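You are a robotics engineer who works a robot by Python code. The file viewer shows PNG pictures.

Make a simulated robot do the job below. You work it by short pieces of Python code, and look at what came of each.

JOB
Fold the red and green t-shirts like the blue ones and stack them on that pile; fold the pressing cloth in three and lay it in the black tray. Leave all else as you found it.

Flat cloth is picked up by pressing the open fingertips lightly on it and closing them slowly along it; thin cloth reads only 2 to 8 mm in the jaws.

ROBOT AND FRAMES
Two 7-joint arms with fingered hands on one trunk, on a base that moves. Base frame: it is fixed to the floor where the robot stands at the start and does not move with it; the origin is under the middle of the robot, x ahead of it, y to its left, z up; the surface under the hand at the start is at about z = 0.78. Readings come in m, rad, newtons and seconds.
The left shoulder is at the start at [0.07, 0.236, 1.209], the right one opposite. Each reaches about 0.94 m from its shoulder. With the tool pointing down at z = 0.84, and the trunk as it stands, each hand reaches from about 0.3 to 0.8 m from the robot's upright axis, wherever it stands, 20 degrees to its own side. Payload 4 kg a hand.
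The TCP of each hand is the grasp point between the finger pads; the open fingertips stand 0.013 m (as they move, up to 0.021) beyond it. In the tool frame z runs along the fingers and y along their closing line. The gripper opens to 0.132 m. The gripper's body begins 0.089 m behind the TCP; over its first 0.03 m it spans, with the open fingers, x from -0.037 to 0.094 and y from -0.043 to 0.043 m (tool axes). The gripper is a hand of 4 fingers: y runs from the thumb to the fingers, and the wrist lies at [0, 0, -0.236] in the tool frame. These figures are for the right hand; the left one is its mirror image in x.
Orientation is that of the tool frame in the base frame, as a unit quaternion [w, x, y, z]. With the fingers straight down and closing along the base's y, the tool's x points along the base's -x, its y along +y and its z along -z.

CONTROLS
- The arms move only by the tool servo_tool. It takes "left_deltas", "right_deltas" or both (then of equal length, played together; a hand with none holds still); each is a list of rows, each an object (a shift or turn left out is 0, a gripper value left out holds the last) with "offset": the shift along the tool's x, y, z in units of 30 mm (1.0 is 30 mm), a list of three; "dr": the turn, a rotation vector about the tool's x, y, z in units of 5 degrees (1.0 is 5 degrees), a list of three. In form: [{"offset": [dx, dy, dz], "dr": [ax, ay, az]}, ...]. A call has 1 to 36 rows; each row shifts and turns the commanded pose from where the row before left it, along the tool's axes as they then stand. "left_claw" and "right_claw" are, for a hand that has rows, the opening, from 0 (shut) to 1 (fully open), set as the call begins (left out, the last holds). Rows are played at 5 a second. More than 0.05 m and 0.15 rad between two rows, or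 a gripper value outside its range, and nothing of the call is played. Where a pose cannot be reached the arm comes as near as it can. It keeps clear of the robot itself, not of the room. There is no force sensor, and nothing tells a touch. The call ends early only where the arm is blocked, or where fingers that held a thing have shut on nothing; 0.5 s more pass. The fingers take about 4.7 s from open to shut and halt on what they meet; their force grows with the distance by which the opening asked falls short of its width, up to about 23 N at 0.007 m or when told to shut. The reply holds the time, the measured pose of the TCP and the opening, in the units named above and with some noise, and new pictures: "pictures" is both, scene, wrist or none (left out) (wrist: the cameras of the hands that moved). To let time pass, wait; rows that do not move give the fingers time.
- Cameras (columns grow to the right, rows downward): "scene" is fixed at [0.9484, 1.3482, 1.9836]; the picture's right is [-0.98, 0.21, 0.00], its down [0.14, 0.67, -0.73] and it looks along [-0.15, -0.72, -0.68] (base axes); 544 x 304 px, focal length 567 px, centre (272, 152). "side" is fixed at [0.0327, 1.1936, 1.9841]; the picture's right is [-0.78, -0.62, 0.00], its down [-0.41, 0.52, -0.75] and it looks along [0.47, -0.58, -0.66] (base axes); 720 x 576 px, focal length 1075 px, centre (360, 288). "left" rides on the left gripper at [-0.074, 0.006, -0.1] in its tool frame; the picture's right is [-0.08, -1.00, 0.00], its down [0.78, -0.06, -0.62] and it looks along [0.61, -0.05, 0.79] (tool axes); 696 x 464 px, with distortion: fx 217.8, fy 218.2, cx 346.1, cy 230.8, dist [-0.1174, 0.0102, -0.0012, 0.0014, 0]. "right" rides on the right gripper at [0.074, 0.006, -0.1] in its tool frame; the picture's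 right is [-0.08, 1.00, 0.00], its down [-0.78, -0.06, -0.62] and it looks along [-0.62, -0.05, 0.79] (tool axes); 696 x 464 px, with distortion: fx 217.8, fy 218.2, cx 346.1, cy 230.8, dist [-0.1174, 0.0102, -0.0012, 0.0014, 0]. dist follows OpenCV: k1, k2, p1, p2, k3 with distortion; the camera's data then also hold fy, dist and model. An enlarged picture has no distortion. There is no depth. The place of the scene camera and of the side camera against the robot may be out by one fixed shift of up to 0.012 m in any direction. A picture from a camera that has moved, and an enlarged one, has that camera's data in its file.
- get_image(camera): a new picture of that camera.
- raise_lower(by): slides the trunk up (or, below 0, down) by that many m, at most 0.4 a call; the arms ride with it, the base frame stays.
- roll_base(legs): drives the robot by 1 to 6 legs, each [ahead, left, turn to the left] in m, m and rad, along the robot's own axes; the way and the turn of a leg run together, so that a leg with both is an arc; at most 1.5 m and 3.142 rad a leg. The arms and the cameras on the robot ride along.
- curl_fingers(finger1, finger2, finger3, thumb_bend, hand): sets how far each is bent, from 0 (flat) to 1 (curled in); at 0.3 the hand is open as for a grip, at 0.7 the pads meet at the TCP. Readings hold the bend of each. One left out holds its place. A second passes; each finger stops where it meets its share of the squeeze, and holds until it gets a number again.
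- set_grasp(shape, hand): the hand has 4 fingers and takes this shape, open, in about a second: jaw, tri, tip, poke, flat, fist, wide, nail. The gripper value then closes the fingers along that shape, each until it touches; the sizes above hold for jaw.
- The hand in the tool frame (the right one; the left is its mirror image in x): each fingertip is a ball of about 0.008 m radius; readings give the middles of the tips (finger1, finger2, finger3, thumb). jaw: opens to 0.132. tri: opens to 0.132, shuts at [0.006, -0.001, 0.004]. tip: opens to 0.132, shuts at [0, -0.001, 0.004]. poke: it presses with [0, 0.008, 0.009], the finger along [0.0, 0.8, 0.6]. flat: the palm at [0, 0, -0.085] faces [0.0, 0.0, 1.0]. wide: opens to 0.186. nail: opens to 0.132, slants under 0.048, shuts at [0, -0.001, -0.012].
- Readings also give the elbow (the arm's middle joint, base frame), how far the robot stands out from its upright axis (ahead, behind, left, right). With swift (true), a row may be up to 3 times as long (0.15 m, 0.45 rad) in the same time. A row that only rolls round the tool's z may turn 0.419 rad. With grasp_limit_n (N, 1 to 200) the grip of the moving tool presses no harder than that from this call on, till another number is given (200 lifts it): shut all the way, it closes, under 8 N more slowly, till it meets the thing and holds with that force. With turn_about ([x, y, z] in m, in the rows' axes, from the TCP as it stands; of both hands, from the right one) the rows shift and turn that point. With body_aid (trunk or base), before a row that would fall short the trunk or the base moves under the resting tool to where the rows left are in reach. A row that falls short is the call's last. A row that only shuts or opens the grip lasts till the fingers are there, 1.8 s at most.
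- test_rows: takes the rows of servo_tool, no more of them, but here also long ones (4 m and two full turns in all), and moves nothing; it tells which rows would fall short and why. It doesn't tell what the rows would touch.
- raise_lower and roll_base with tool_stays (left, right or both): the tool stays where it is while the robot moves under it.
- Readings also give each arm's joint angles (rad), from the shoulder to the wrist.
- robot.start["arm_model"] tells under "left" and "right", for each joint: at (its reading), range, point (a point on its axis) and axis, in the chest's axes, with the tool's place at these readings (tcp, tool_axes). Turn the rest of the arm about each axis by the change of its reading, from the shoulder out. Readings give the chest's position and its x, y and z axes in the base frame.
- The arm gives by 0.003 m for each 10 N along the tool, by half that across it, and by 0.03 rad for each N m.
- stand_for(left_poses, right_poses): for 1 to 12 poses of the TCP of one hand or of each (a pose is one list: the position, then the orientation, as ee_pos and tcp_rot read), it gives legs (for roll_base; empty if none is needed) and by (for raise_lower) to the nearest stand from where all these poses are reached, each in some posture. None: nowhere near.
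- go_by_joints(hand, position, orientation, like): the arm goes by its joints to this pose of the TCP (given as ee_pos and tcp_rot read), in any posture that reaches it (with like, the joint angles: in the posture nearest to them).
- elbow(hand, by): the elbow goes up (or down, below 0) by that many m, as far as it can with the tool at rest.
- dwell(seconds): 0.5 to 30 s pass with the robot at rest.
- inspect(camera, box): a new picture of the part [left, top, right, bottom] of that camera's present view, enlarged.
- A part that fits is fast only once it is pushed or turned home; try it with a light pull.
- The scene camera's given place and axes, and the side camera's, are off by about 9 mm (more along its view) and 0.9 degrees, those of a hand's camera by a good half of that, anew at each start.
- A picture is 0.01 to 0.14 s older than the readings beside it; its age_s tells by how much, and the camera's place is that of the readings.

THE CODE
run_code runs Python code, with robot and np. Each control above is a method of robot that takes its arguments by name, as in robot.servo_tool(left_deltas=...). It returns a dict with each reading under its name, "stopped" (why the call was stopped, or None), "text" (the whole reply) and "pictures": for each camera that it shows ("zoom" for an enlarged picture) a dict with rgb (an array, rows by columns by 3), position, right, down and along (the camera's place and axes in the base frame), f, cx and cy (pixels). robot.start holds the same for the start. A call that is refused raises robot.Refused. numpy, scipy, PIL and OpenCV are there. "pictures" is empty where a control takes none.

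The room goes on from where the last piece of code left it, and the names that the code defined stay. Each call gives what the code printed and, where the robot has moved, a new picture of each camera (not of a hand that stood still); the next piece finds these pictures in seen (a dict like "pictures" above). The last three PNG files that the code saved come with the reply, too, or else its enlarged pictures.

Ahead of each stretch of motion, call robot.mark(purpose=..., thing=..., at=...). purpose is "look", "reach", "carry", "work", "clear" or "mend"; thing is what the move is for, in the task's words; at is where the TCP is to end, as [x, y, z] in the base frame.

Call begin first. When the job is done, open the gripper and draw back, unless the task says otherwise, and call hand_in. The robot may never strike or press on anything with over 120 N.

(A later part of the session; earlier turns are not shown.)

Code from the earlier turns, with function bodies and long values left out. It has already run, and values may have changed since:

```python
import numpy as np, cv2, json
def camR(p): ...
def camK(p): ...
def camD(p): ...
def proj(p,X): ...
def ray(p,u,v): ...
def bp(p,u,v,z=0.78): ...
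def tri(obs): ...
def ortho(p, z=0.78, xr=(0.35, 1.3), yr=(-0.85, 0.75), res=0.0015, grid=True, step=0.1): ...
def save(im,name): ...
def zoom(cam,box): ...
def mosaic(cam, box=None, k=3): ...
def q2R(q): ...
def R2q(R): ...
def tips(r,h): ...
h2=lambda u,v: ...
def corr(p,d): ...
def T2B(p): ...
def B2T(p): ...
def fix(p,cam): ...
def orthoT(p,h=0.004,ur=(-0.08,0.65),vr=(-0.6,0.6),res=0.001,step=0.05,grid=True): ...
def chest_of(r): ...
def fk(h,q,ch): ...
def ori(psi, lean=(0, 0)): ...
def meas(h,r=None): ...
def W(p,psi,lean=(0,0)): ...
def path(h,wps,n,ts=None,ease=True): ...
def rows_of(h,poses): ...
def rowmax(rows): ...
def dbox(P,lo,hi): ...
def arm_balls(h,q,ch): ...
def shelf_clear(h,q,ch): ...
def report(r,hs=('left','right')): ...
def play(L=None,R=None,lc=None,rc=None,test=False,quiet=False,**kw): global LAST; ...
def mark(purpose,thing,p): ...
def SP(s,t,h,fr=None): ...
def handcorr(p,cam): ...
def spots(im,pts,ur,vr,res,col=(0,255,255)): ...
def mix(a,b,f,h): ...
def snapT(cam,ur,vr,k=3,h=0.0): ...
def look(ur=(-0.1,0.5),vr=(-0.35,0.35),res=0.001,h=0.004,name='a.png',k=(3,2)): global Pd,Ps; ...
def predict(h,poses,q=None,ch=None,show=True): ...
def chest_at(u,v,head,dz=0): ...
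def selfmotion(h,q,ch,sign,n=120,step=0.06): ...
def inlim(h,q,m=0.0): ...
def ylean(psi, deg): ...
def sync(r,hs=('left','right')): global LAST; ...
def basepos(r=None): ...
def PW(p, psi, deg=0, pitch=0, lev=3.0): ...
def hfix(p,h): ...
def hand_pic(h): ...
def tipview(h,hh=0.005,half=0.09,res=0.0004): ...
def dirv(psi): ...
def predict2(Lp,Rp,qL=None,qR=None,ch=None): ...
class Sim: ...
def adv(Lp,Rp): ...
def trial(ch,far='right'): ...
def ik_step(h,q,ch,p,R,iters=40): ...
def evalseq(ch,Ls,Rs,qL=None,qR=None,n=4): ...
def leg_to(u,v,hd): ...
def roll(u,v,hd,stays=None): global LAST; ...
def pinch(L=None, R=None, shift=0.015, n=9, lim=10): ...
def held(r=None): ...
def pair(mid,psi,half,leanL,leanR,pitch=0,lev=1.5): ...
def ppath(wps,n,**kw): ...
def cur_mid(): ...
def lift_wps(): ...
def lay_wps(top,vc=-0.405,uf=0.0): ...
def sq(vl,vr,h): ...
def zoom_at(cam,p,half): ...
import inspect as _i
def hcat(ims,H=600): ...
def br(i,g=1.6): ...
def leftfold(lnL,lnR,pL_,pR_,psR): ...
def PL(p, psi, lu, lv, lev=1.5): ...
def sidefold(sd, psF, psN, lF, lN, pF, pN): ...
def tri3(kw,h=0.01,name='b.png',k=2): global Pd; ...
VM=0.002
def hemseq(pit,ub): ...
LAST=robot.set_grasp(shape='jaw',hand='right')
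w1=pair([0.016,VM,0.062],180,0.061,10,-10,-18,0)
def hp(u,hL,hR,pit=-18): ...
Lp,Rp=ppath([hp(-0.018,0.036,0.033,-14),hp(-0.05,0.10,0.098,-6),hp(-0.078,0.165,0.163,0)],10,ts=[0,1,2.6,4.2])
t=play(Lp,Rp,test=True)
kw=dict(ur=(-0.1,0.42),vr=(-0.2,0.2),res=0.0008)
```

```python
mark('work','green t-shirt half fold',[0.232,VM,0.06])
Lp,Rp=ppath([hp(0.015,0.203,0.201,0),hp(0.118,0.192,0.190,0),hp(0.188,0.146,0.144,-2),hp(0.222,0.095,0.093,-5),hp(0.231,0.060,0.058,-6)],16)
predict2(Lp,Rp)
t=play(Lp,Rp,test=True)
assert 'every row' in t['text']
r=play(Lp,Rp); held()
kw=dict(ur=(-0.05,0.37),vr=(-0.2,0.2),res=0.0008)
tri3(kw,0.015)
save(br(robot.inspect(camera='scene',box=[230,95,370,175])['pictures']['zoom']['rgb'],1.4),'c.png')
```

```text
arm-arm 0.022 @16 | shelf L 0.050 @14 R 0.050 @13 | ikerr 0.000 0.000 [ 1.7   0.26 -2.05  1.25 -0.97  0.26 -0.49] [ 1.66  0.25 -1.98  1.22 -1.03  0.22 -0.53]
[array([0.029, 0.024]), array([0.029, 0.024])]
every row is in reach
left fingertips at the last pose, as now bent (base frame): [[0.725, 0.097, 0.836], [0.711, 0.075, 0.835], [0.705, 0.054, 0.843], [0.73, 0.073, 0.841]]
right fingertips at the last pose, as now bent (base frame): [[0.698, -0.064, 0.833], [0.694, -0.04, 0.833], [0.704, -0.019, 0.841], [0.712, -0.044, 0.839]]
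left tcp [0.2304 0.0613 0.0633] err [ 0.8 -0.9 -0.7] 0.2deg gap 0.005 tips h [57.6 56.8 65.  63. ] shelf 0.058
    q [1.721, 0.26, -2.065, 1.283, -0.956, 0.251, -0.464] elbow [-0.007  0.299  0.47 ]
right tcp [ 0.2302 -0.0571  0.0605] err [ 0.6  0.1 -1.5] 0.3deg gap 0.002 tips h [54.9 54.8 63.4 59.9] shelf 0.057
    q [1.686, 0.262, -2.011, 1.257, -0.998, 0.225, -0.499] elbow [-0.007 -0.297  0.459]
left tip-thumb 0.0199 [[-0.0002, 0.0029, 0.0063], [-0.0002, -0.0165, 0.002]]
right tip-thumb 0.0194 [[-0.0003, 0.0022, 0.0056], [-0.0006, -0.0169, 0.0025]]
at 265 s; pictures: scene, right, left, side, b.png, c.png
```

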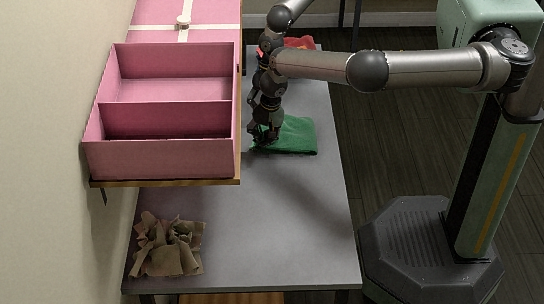

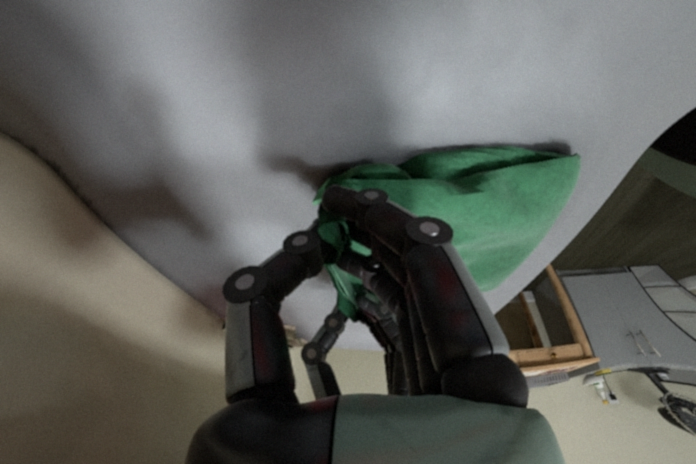

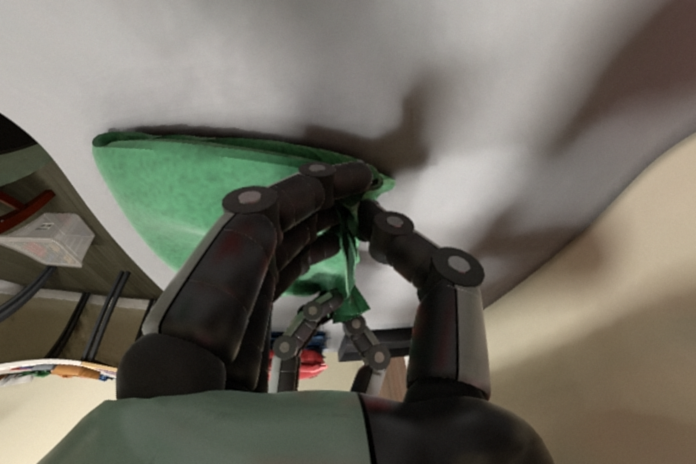

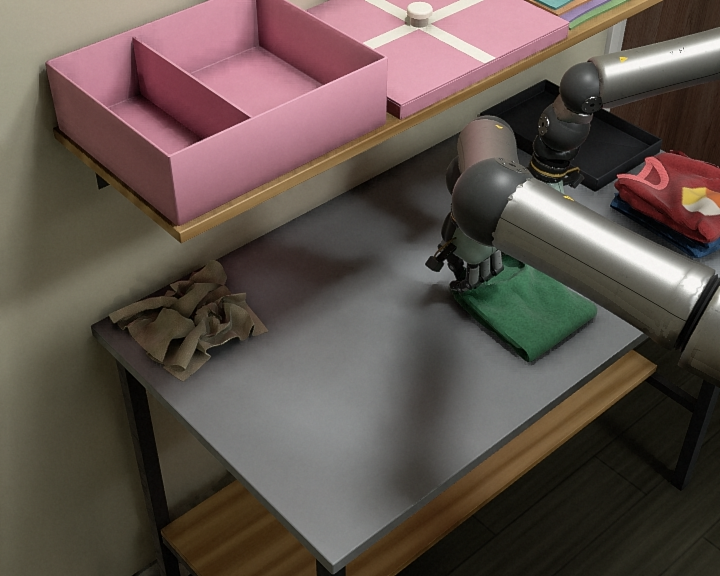

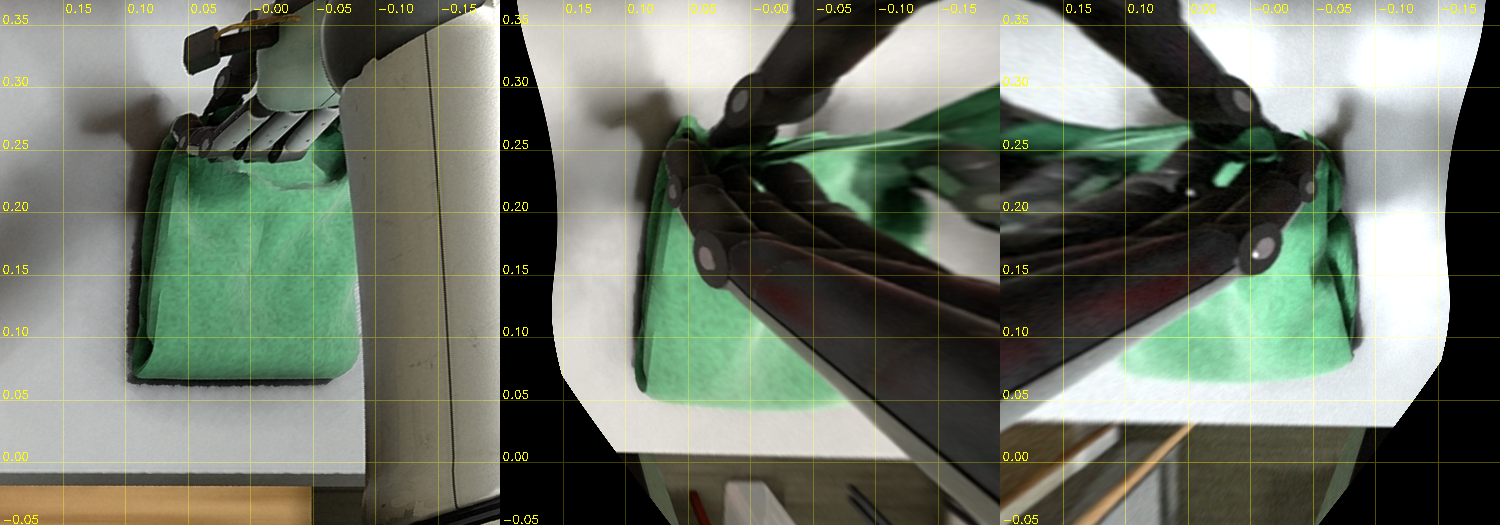

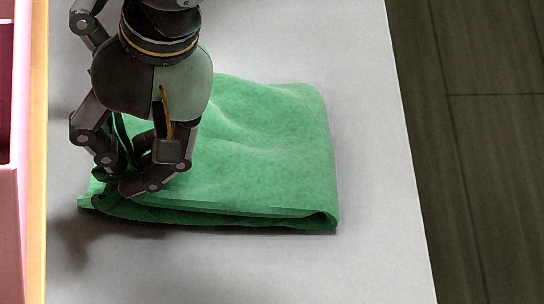

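```python
mark('clear','green t-shirt hem',[0.26,VM,0.09])
Lp,Rp=ppath([hp(0.245,0.058,0.056,-8),hp(0.268,0.060,0.058,-12),hp(0.275,0.078,0.076,-15),hp(0.25,0.115,0.113,-13)],13,ts=[0,4,8,10,13],ease=False)
predict2(Lp,Rp)
t=play(Lp,Rp,test=True)
assert 'every row' in t['text']
r=play(Lp,Rp,lc=0.036,rc=0.036,quiet=True)
mark('reach','green t-shirt packet',[0.16,0.005,0.085])
Lp=path('left',[PW([0.20,0.05,0.125],212,5,-5,0),PW([0.163,0.008,0.085],268,0,0,0)],14,ts=[0,1,2.6])
Rp=path('right',[PW([0.21,-0.14,0.135],180,-12,-6,0),PW([0.185,-0.18,0.135],180,-13,0,0)],14,ts=[0,1,2.6])
predict2(Lp,Rp)
t=play(Lp,Rp,test=True)
assert 'every row' in t['text']
r=play(Lp,Rp,lc=0.095,rc=0.045)
tri3(kw,0.018)
save(br(robot.inspect(camera='scene',box=[230,95,370,175])['pictures']['zoom']['rgb'],1.4),'c.png')
```

```text
arm-arm 0.020 @10 | shelf L 0.042 @11 R 0.043 @11 | ikerr 0.000 0.000 [ 1.81  0.31 -2.04  1.37 -0.96  0.17 -0.42] [ 1.77  0.3  -1.98  1.35 -1.01  0.14 -0.45]
[array([0.019, 0.026]), array([0.019, 0.026])]
every row is in reach
left fingertips at the last pose, as now bent (base frame): [[0.743, 0.094, 0.892], [0.73, 0.072, 0.89], [0.724, 0.051, 0.897], [0.748, 0.071, 0.898]]
right fingertips at the last pose, as now bent (base frame): [[0.717, -0.068, 0.889], [0.713, -0.043, 0.887], [0.722, -0.022, 0.897], [0.73, -0.047, 0.895]]
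arm-arm 0.025 @1 | shelf L 0.054 @1 R 0.053 @1 | ikerr 0.000 0.000 [ 1.7   0.08 -1.9   1.25 -1.31  0.22  1.14] [ 1.85  0.6  -2.    1.48 -1.14  0.39 -0.65]
[array([0.013, 0.134]), array([0.025, 0.028])]
every row is in reach
left fingertips at the last pose, as now bent (base frame): [[0.612, 0.011, 0.862], [0.634, 0.007, 0.862], [0.657, 0.002, 0.862], [0.645, 0.059, 0.864]]
right fingertips at the last pose, as now bent (base frame): [[0.601, -0.173, 0.906], [0.605, -0.151, 0.911], [0.608, -0.129, 0.916], [0.657, -0.16, 0.912]]
left tcp [0.1632 0.0069 0.089 ] err [ 0.2 -0.1 -0.2] 0.4deg gap 0.0928 tips h [83.6 84.  83.7 85.3] shelf 0.088
    q [1.737, 0.068, -1.957, 1.272, -1.262, 0.264, 1.18] elbow [-0.002  0.231  0.479]
right tcp [ 0.1854 -0.1809  0.1387] err [ 1.4  0.  -0.4] 0.3deg gap 0.0444 tips h [128.5 134.5 139.3 135.6] shelf 0.064
    q [1.843, 0.607, -1.979, 1.489, -1.152, 0.382, -0.648] elbow [-0.055 -0.409  0.501]
at 273 s; pictures: scene, right, left, side, b.png, c.png
```

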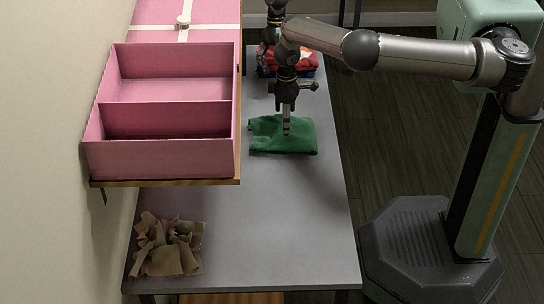

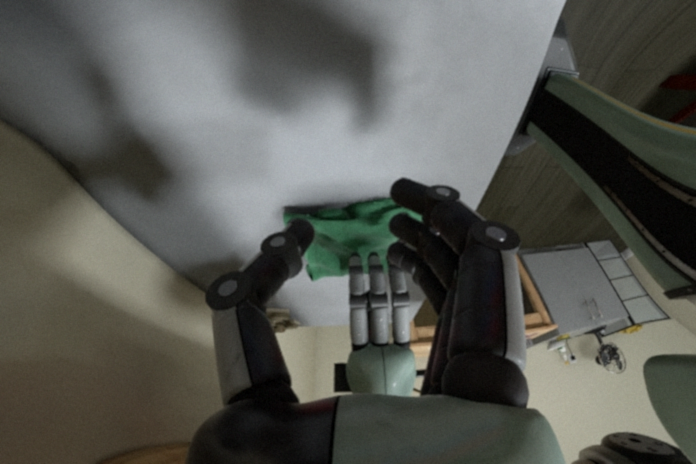

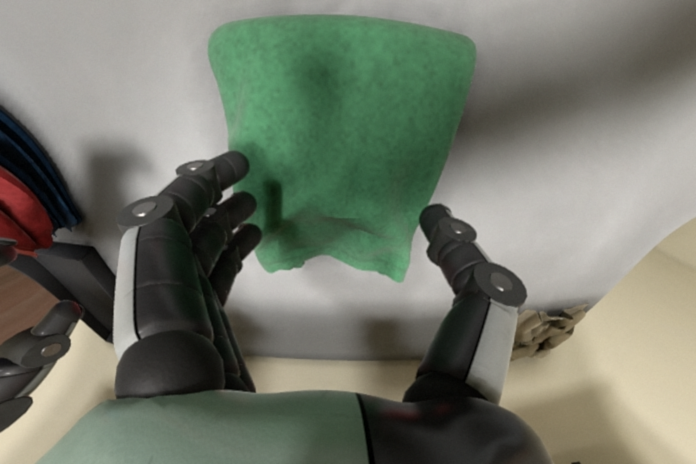

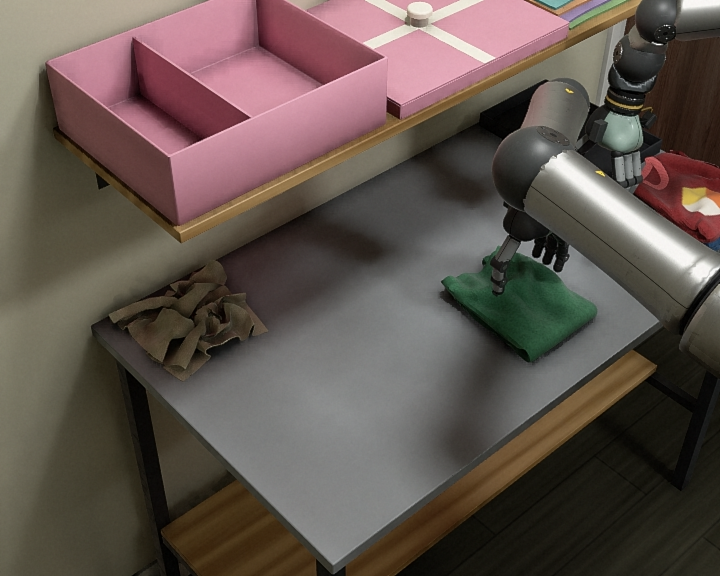

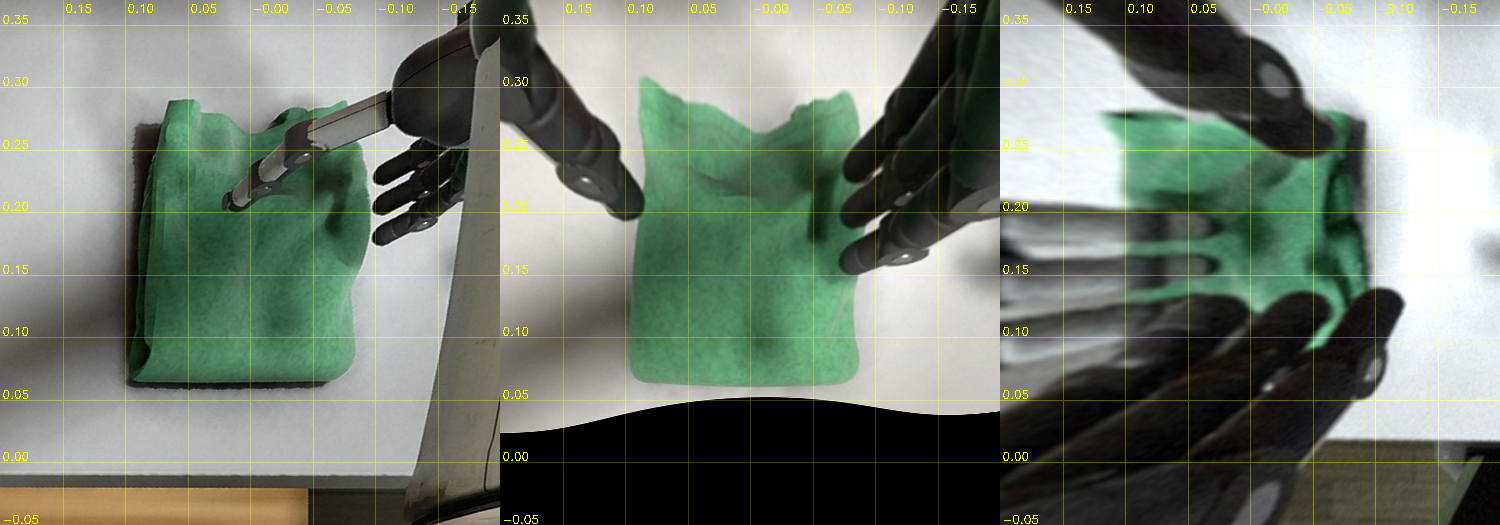

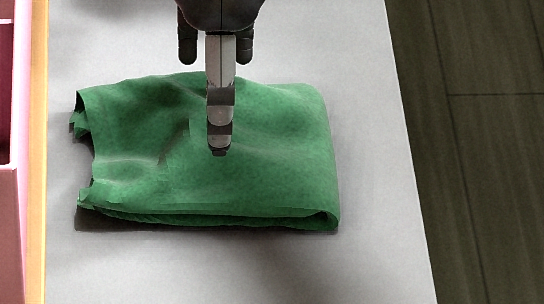

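```python
c0=np.array([0.163,0.007,0.0225])
mark('reach','green t-shirt packet',c0)
Lp=path('left',[PW(c0+[0,0,0.02],270,0,0,-1),PW(c0,270,0,0,-1)],6,ts=[0,1,1.8])
r=play(Lp,None)
save(br(robot.inspect(camera='scene',box=[230,95,370,175])['pictures']['zoom']['rgb'],1.4),'c.png')
```

```text
left tcp [0.164  0.0054 0.0288] err [ 1.  -0.6  2.1] 0.6deg gap 0.0948 tips h [23.3 23.6 23.4 25.3] shelf 0.096
    q [1.627, 0.037, -1.995, 1.199, -1.199, 0.192, 1.187] elbow [0.    0.221 0.44 ]
at 274 s; pictures: scene, left, side, c.png
```

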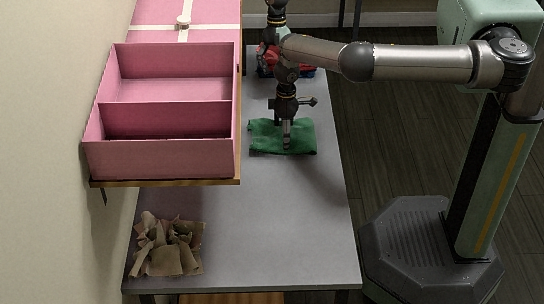

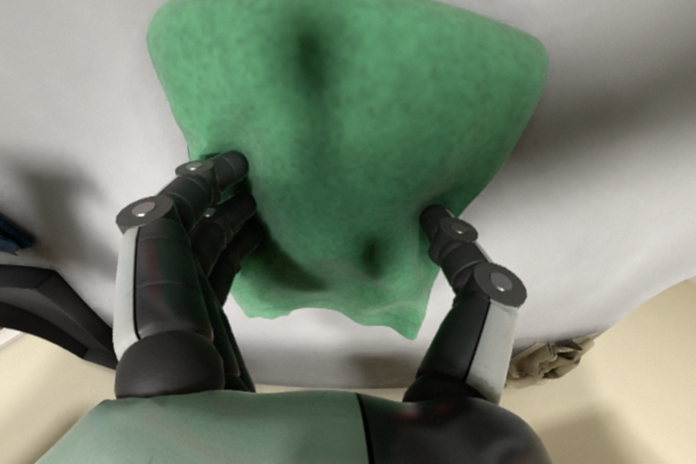

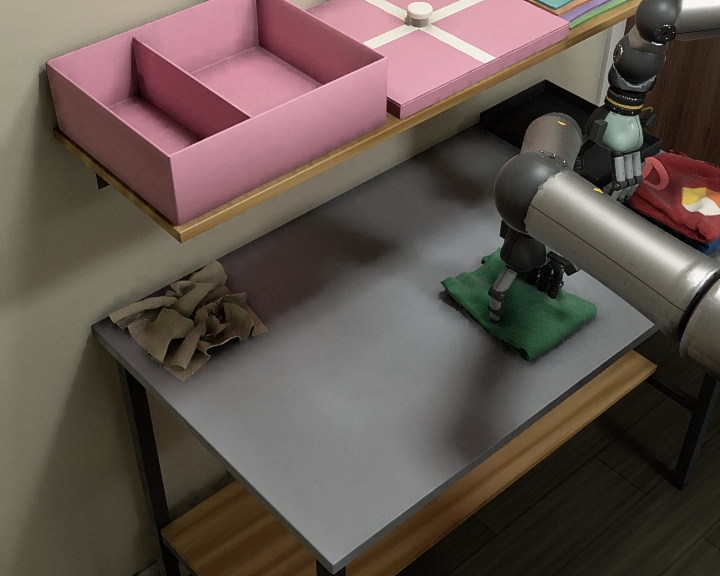

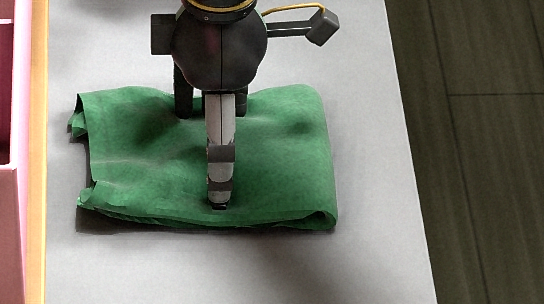

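```python
mark('work','green t-shirt packet',[0.133,0.005,0.022])
Lp=path('left',[PW([0.162,0.007,0.0215],264,0,0,-1),PW([0.158,0.006,0.0215],225,0,0,-1),PW([0.152,0.005,0.0215],180,0,0,-1)],13,ts=[0,6,45,90])
predict2(Lp,None)
t=play(Lp,None,test=True)
assert 'every row' in t['text']
r=play(Lp,None)
save(br(robot.inspect(camera='scene',box=[230,95,370,175])['pictures']['zoom']['rgb'],1.4),'c.png')
```

```text
arm-arm 0.095 @1 | shelf L 0.094 @1 R 0.065 @1 | ikerr 0.000 0.000 [ 1.79 -0.02 -2.3   1.35 -0.89  0.35 -0.15] [ 1.84  0.61 -1.98  1.49 -1.15  0.38 -0.65]
[array([0.001, 0.144])]
every row is in reach
left fingertips at the last pose, as now bent (base frame): [[0.576, 0.064, 0.797], [0.573, 0.041, 0.797], [0.568, 0.019, 0.797], [0.683, 0.023, 0.8]]
left tcp [0.1513 0.0039 0.0282] err [ 0.4 -1.1  2.5] 0.4deg gap 0.0956 tips h [21.5 22.4 21.3 24.9] shelf 0.121
    q [1.77, 0.009, -2.22, 1.351, -0.963, 0.312, -0.187] elbow [-0.004  0.214  0.48 ]
at 277 s; pictures: scene, left, side, c.png
```

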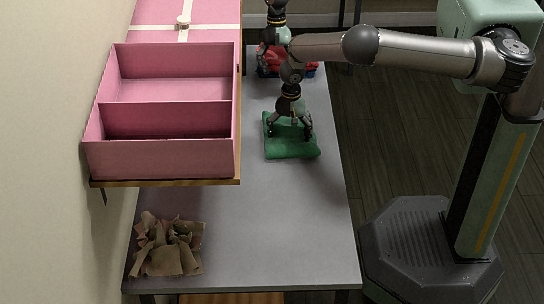

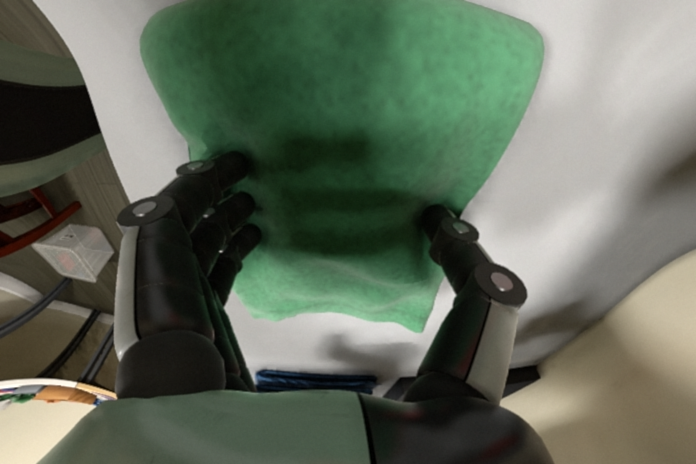

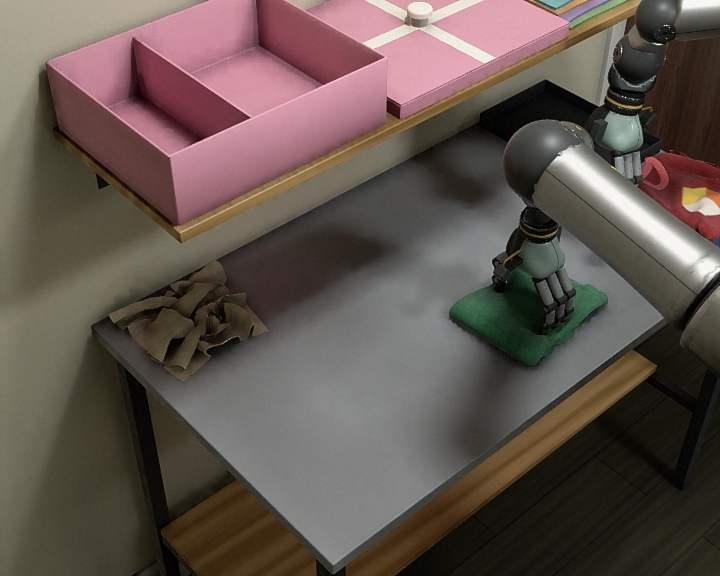

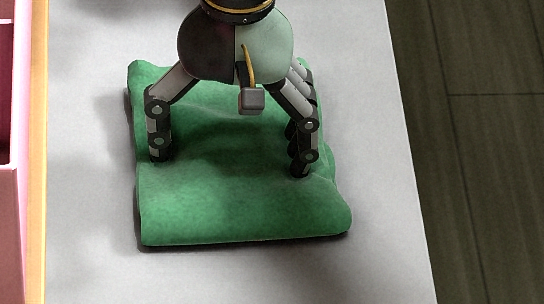

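```python
mark('work','green t-shirt packet',[0.130,0.003,0.022])
Lp=path('left',[PW([0.146,0.004,0.0215],135,0,0,-1),PW([0.130,0.003,0.0215],88,0,0,-1)],13,ts=[0,45,92])
t=play(Lp,None,test=True)
assert 'every row' in t['text']
r=play(Lp,None,quiet=True)
mark('reach','green t-shirt packet fold edge',[0.212,0.003,0.075])
w1=pair([0.210,0.003,0.075],180,0.061,10,-10,0,7)
Lp=path('left',[PW([0.130,0.004,0.06],90,0,0,0),PW([0.16,0.045,0.095],135,4,0,3),w1[0]],17,ts=[0,0.7,3.5,6.5])
Rp=path('right',[PW([0.187,-0.17,0.13],180,-13,0,1),PW([0.2,-0.125,0.11],180,-12,0,4),w1[1]],17,ts=[0,0.7,3.5,6.5])
predict2(Lp,Rp)
t=play(Lp,Rp,test=True)
assert 'every row' in t['text']
r=play(Lp,Rp,lc=0.046,rc=0.046)
kw=dict(ur=(-0.05,0.32),vr=(-0.17,0.17),res=0.0007)
tri3(kw,0.012)
save(np.hstack([br(tipview('left',0.010),1.3),br(tipview('right',0.010),1.6)]),'a.png')
```

```text
[array([0.003, 0.147])]
every row is in reach
left fingertips at the last pose, as now bent (base frame): [[0.64, 0.084, 0.796], [0.617, 0.09, 0.797], [0.595, 0.094, 0.797], [0.595, -0.021, 0.8]]
arm-arm 0.025 @17 | shelf L 0.018 @17 R 0.019 @17 | ikerr 0.000 0.000 [ 1.67  0.15 -2.    0.98 -1.21  0.51 -0.71] [ 1.69  0.12 -2.06  0.98 -1.17  0.56 -0.66]
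[array([0.019, 0.123]), array([0.012, 0.01 ])]
every row is in reach
left fingertips at the last pose, as now bent (base frame): [[0.643, 0.114, 0.853], [0.64, 0.091, 0.858], [0.637, 0.069, 0.862], [0.751, 0.071, 0.846]]
right fingertips at the last pose, as now bent (base frame): [[0.64, -0.057, 0.851], [0.644, -0.034, 0.855], [0.648, -0.012, 0.859], [0.706, -0.043, 0.848]]
left tcp [0.2102 0.0657 0.0789] err [ 0.7  0.9 -0.3] 0.3deg gap 0.0456 tips h [74.2 77.7 82.3 70.8] shelf 0.019
    q [1.665, 0.164, -1.972, 0.998, -1.236, 0.485, -0.7] elbow [-0.001  0.264  0.453]
right tcp [ 0.2102 -0.0575  0.0785] err [ 0.7  1.2 -0.7] 0.2deg gap 0.0444 tips h [73.3 78.2 81.6 71.6] shelf 0.020
    q [1.689, 0.141, -2.033, 1.005, -1.18, 0.536, -0.661] elbow [-0.002 -0.256  0.46 ]
at 285 s; pictures: scene, right, left, side, b.png, a.png
```

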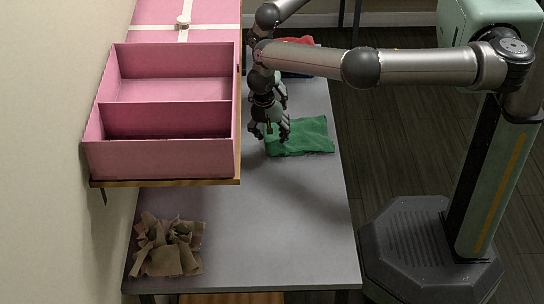

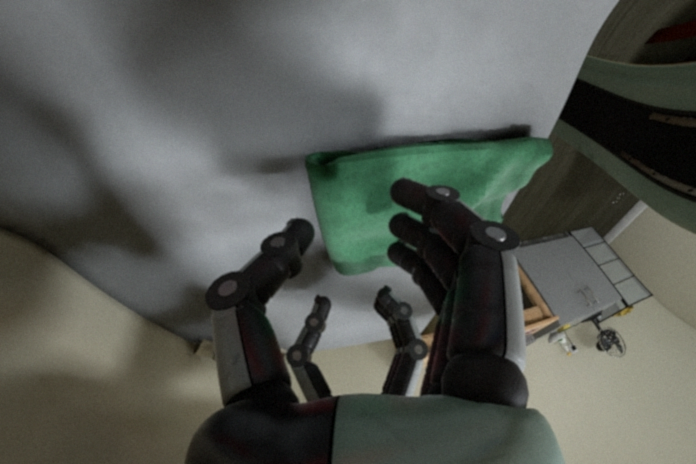

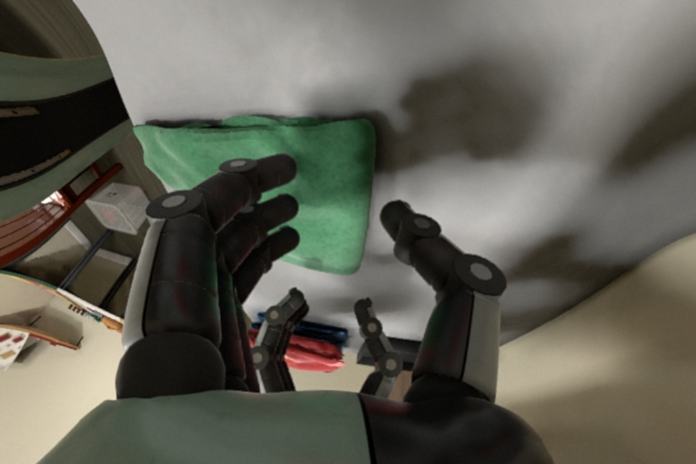

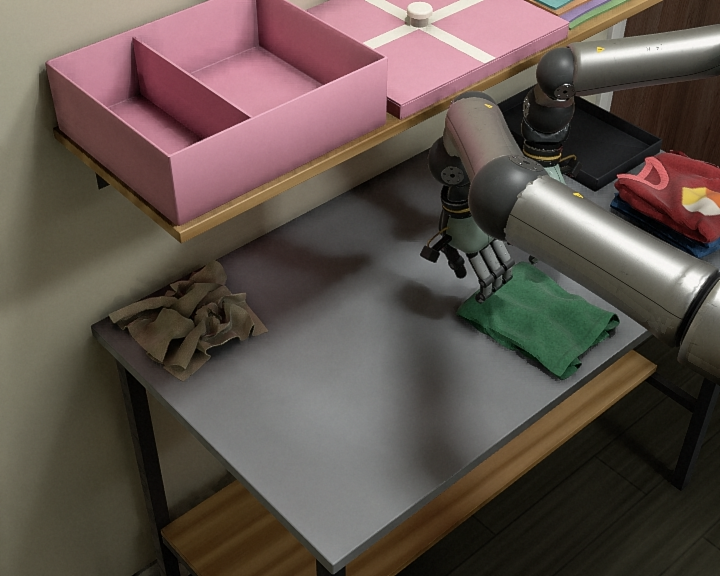

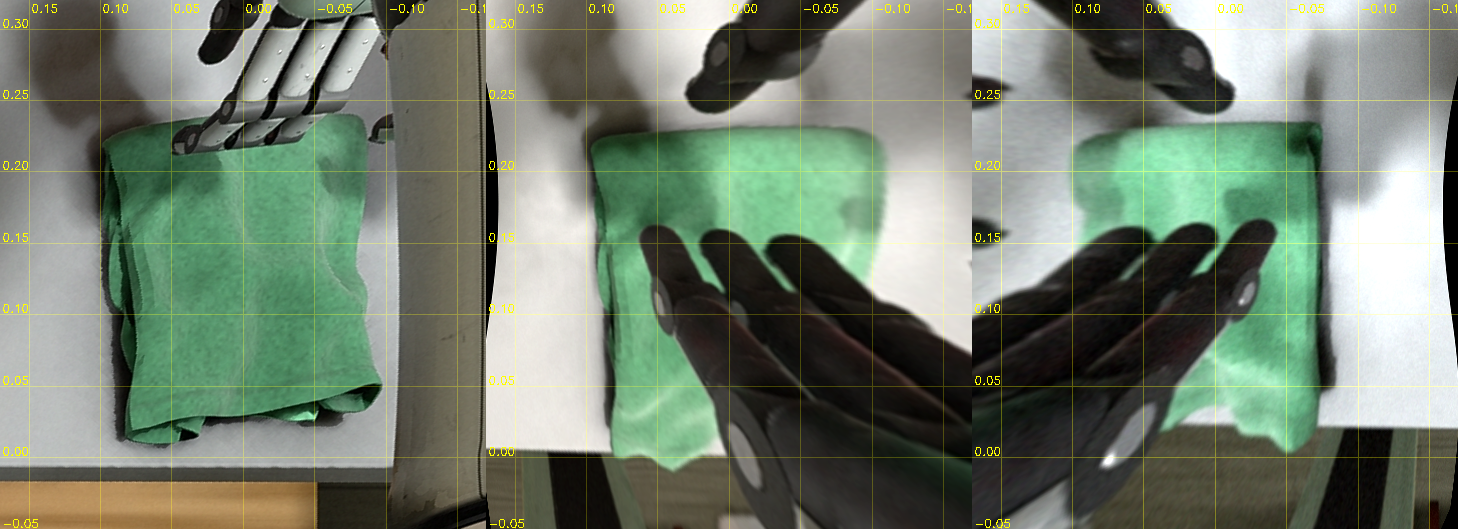

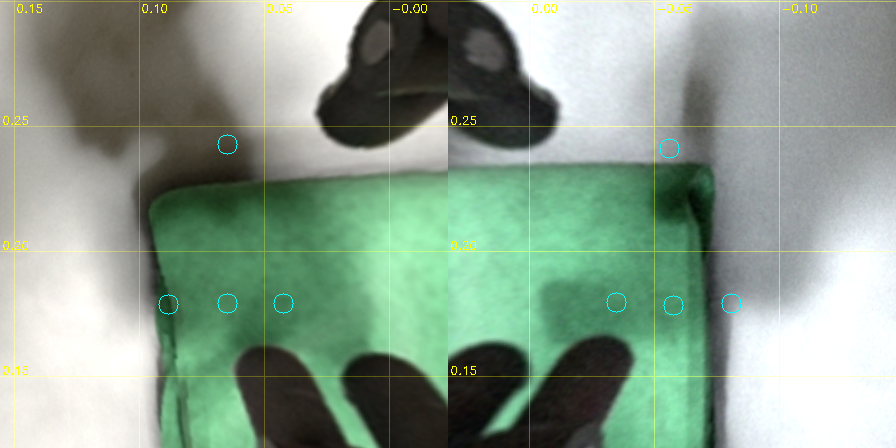

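```python
pL=np.array([0.2085,0.0705,0.0158]); pR=np.array([0.2160,-0.0475,0.0120])
mark('reach','green t-shirt packet fold edge',(pL+pR)/2)
Lp=path('left',[PW(pL+[0,0,0.028],183,10,0,5.5),PW(pL,183,10,0,6.5)],6)
Rp=path('right',[PW(pR+[0,0,0.028],183,-10,0,5),PW(pR,183,-10,0,6.5)],6)
predict2(Lp,Rp)
t=play(Lp,Rp,test=True)
assert 'every row' in t['text']
r=play(Lp,Rp)
save(np.hstack([br(tipview('left',0.010),1.3),br(tipview('right',0.010),1.6)]),'a.png')
```

```text
arm-arm 0.022 @4 | shelf L 0.020 @1 R 0.020 @1 | ikerr 0.000 0.000 [ 1.56  0.17 -1.99  0.96 -1.15  0.42 -0.67] [ 1.57  0.04 -2.12  0.82 -1.09  0.56 -0.74]
[array([0.015, 0.03 ]), array([0.016, 0.026])]
every row is in reach
left fingertips at the last pose, as now bent (base frame): [[0.665, 0.115, 0.792], [0.663, 0.092, 0.796], [0.661, 0.07, 0.8], [0.726, 0.084, 0.789]]
right fingertips at the last pose, as now bent (base frame): [[0.649, -0.049, 0.788], [0.651, -0.026, 0.792], [0.654, -0.004, 0.796], [0.714, -0.032, 0.786]]
left tcp [0.2091 0.072  0.024 ] err [1.2 0.7 4. ] 0.4deg gap 0.046 tips h [18.7 22.3 27.  17.6] shelf 0.032
    q [1.566, 0.182, -1.972, 0.984, -1.15, 0.401, -0.661] elbow [-0.002  0.27   0.419]
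right tcp [ 0.2165 -0.046   0.0203] err [1.  2.3 4.1] 0.3deg gap 0.0452 tips h [14.9 19.7 23.1 13.6] shelf 0.028
    q [1.58, 0.035, -2.115, 0.826, -1.103, 0.567, -0.744] elbow [-0.001 -0.22   0.42 ]
at 286 s; pictures: scene, right, left, side, a.png
```

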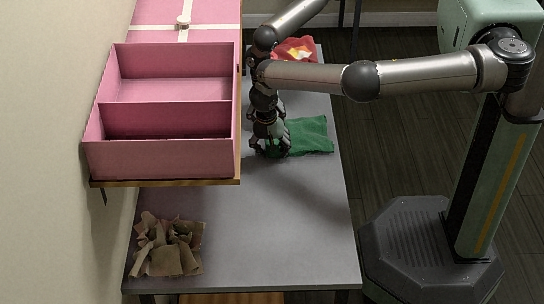

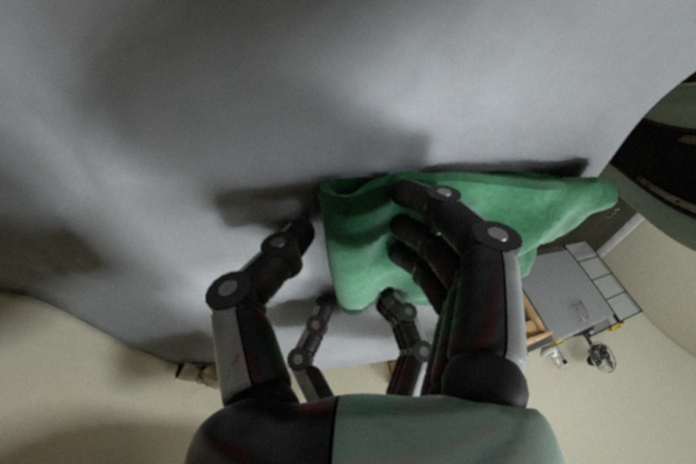

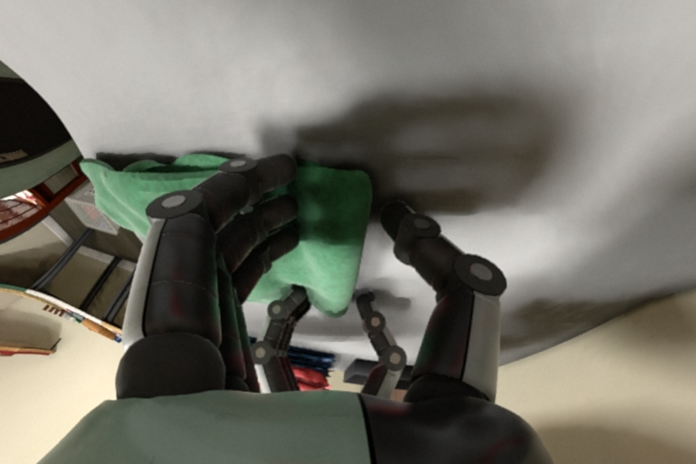

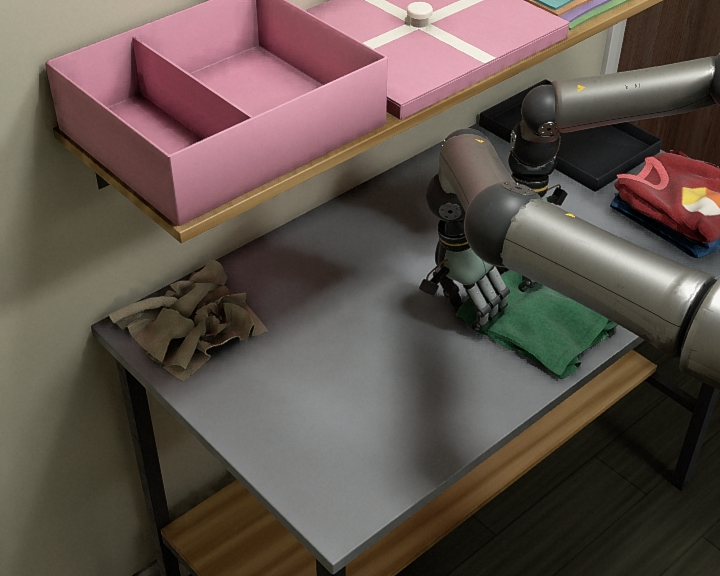

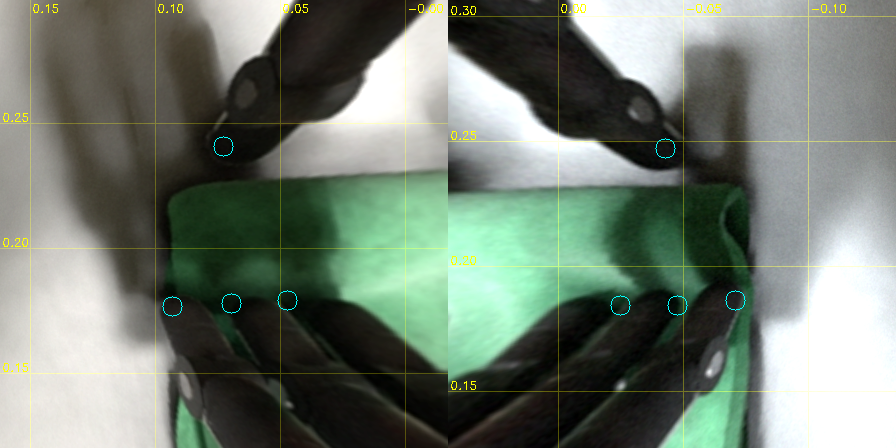

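```python
mark('work','green t-shirt packet fold edge',(pL+pR)/2)
pinch(L=(pL,183,10,9,0.016),R=(pR,183,-10,9,0.016),n=11,lim=14)
mark('carry','green t-shirt packet',[0.07,0.0,0.25])
wps=[pair([0.188,0.011,0.055],183,0.0595,10,-10,0,6),pair([0.155,0.008,0.13],182,0.06,10,-10,-3,3),pair([0.10,0.002,0.195],181,0.06,10,-10,-8,1.5),pair([0.07,-0.005,0.255],180,0.06,10,-10,-12,1.5)]
Lp,Rp=ppath(wps,13)
predict2(Lp,Rp)
t=play(Lp,Rp,test=True)
assert 'every row' in t['text']
r=play(Lp,Rp); held()
a=robot.inspect(camera='scene',box=[250,50,390,170])['pictures']['zoom']['rgb']
b=robot.inspect(camera='side',box=[480,180,700,400])['pictures']['zoom']['rgb']
save(hcat([br(a,1.4),br(b,1.4)]),'a.png')
```

```text
left tcp [0.1924 0.0712 0.0246] err [0.3 0.8 4.6] 0.3deg gap 0.0064 tips h [14.9 20.8 23.7 17.3] shelf 0.034
    q [1.562, 0.182, -1.969, 0.99, -1.185, 0.442, -0.67] elbow [-0.001  0.27   0.418]
right tcp [ 0.2005 -0.0468  0.0217] err [0.7 2.3 5.5] 0.2deg gap 0.0078 tips h [15.7 19.1 20.9 15.5] shelf 0.032
    q [1.583, 0.047, -2.107, 0.859, -1.131, 0.585, -0.749] elbow [-0.    -0.224  0.422]
left tip-thumb 0.0310 [[-0.0001, 0.0103, 0.0056], [-0.0003, -0.0207, 0.0041]]
right tip-thumb 0.0308 [[0.0006, 0.0141, 0.0048], [0.0003, -0.0167, 0.0037]]
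arm-arm 0.022 @1 | shelf L 0.034 @1 R 0.032 @1 | ikerr 0.000 0.000 [ 2.01  0.53 -1.69  2.03 -1.31  0.21 -0.  ] [ 2.03  0.55 -1.71  2.05 -1.3   0.22 -0.02]
[array([0.026, 0.033]), array([0.026, 0.035])]
every row is in reach
left fingertips at the last pose, as now bent (base frame): [[0.556, 0.117, 1.027], [0.544, 0.096, 1.029], [0.545, 0.073, 1.033], [0.572, 0.093, 1.035]]
right fingertips at the last pose, as now bent (base frame): [[0.519, -0.043, 1.026], [0.523, -0.02, 1.029], [0.534, 0.001, 1.033], [0.549, -0.026, 1.036]]
left tcp [0.0681 0.0557 0.2587] err [-0.2  0.1 -0.2] 0.2deg gap 0.0028 tips h [254.2 251.4 256.4 258.1] shelf 0.202
    q [2.079, 0.527, -1.751, 2.058, -1.251, 0.239, 0.031] elbow [-0.07   0.384  0.582]
right tcp [ 0.0691 -0.064   0.2585] err [ 0.9  1.7 -0.4] 0.3deg gap 0.0066 tips h [249.  251.4 256.9 257.8] shelf 0.201
    q [2.087, 0.55, -1.765, 2.063, -1.246, 0.248, 0.005] elbow [-0.074 -0.39   0.582]
left tip-thumb 0.0238 [[-0.0001, 0.0103, 0.0056], [0.0008, -0.0134, 0.0032]]
right tip-thumb 0.0253 [[-0.0001, 0.0128, 0.005], [-0.0004, -0.0124, 0.0031]]
at 292 s; pictures: scene, right, left, side, a.png
```

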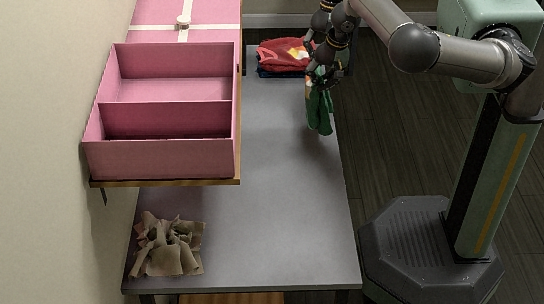

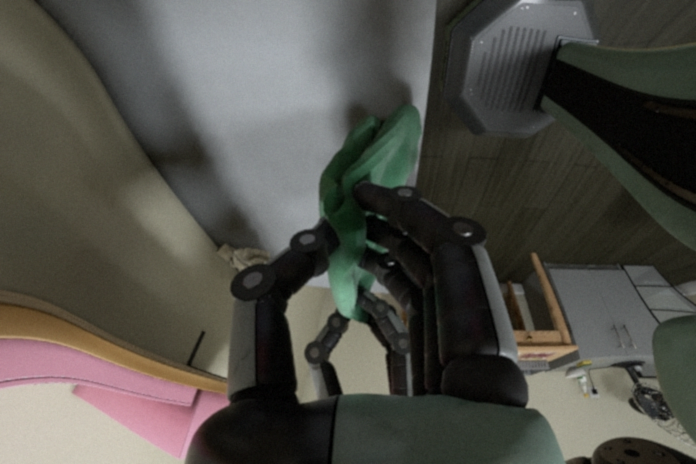

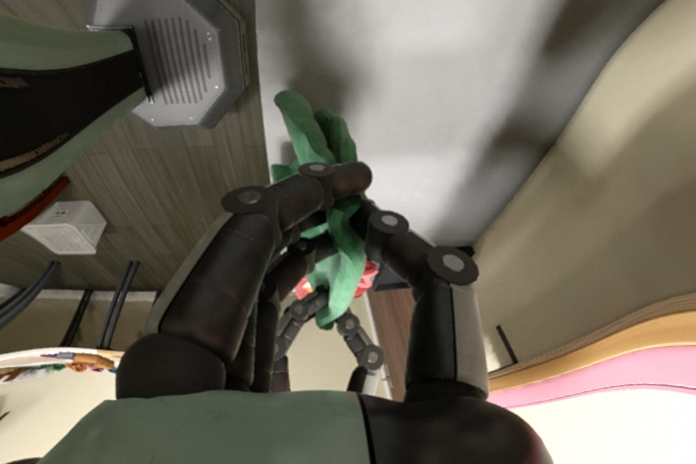

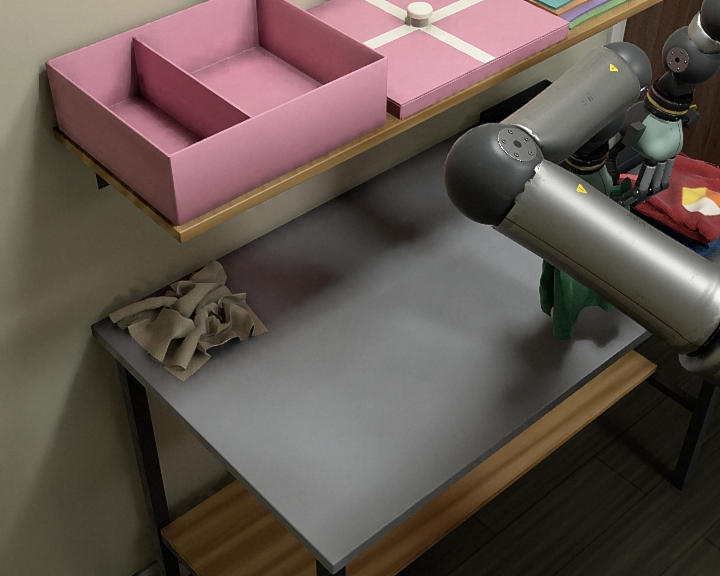

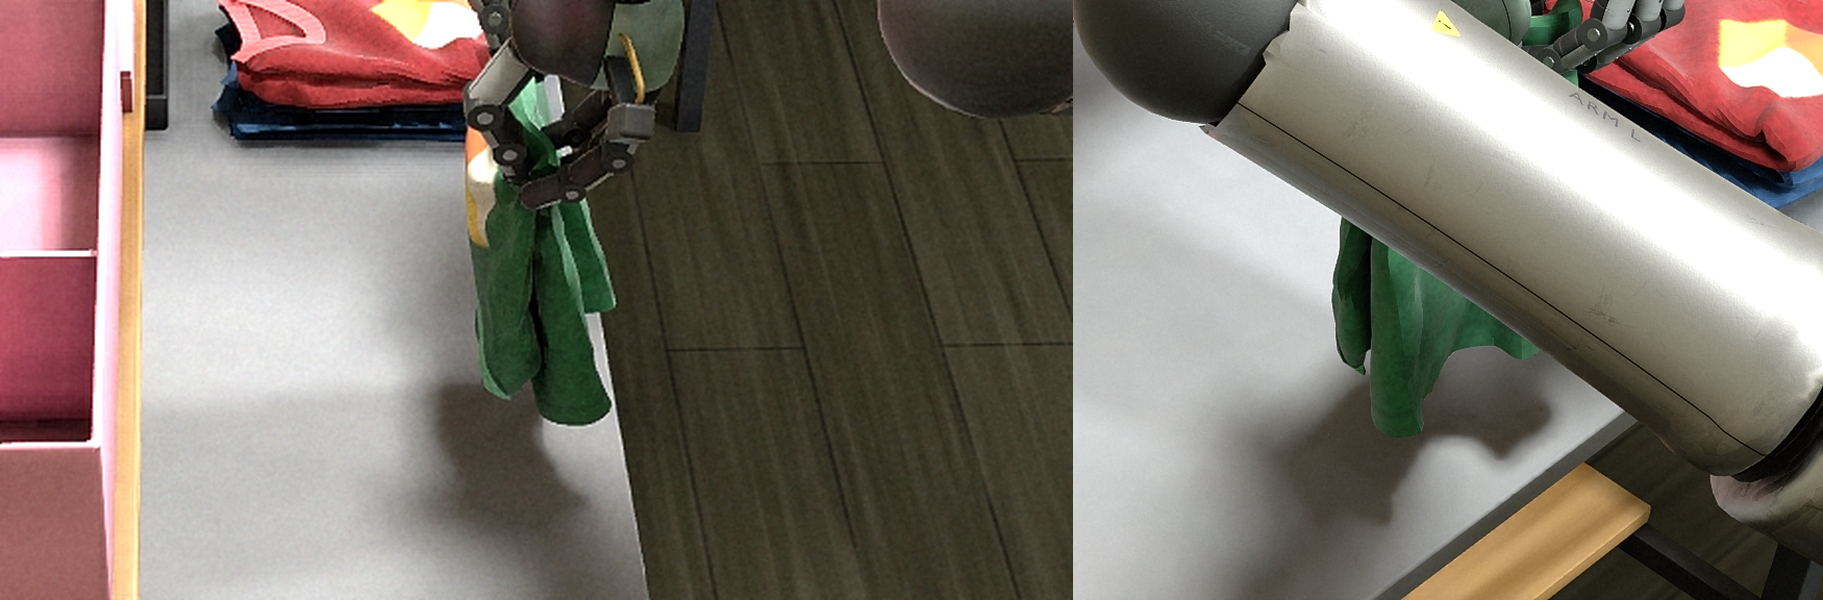

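```python
kw=dict(ur=(-0.03,0.33),vr=(-0.58,-0.25),res=0.0007)
Ps=snapT('scene',kw['ur'],kw['vr'],3); Pd=snapT('side',kw['ur'],kw['vr'],2)
save(np.hstack([br(orthoT(Ps,0.06,**kw),1.2),br(orthoT(Pd,0.06,**kw),1.2)]),'a.png')
VP=-0.405
def lay(dz=0.0,top=(0.27,0.29,-52)):
    P=[(0.04,0.305,-14),(0.17,0.305,-36),top,(0.255,0.256+dz,-50),(0.215,0.235+dz,-48),(0.175,0.202+dz,-46),(0.122,0.165+dz,-37),(0.086,0.132+dz,-31),(0.062,0.105+dz,-30)]
    return [pair([u,VP,h],180,0.061,10,-10,p,1.5) for u,h,p in P]
for base in [(-0.45,-0.38,0),(-0.45,-0.40,0),(-0.47,-0.40,0)]:
    for top in [(0.27,0.29,-52),(0.26,0.29,-48),(0.255,0.29,-55)]:
        w=lay(0,top); print(base,top,np.round(evalseq(chest_at(*base),[a for a,b in w],[b for a,b in w],n=3),3))
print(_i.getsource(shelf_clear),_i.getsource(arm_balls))
```

```text
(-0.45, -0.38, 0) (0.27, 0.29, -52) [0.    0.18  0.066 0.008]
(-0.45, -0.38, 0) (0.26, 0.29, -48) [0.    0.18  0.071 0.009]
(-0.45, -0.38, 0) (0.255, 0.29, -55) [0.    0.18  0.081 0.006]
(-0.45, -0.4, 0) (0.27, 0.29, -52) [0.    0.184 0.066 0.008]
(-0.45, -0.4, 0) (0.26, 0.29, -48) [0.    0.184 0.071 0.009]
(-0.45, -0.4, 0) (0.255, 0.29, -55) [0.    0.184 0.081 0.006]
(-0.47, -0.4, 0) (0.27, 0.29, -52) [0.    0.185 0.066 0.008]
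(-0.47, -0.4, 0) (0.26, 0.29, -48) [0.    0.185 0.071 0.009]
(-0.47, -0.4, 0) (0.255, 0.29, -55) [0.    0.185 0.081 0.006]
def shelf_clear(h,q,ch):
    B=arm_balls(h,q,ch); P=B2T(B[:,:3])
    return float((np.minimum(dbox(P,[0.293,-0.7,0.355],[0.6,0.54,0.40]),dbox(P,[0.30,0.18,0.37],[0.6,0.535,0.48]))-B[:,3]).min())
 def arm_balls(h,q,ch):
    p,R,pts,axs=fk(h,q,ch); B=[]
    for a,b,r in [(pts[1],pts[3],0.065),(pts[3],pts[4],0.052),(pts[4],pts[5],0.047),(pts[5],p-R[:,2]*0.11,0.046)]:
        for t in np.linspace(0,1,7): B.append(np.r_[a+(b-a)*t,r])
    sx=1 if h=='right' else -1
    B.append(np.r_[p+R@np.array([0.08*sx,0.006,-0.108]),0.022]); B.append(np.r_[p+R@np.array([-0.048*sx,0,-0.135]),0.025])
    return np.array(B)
at 294 s; pictures: a.png
```

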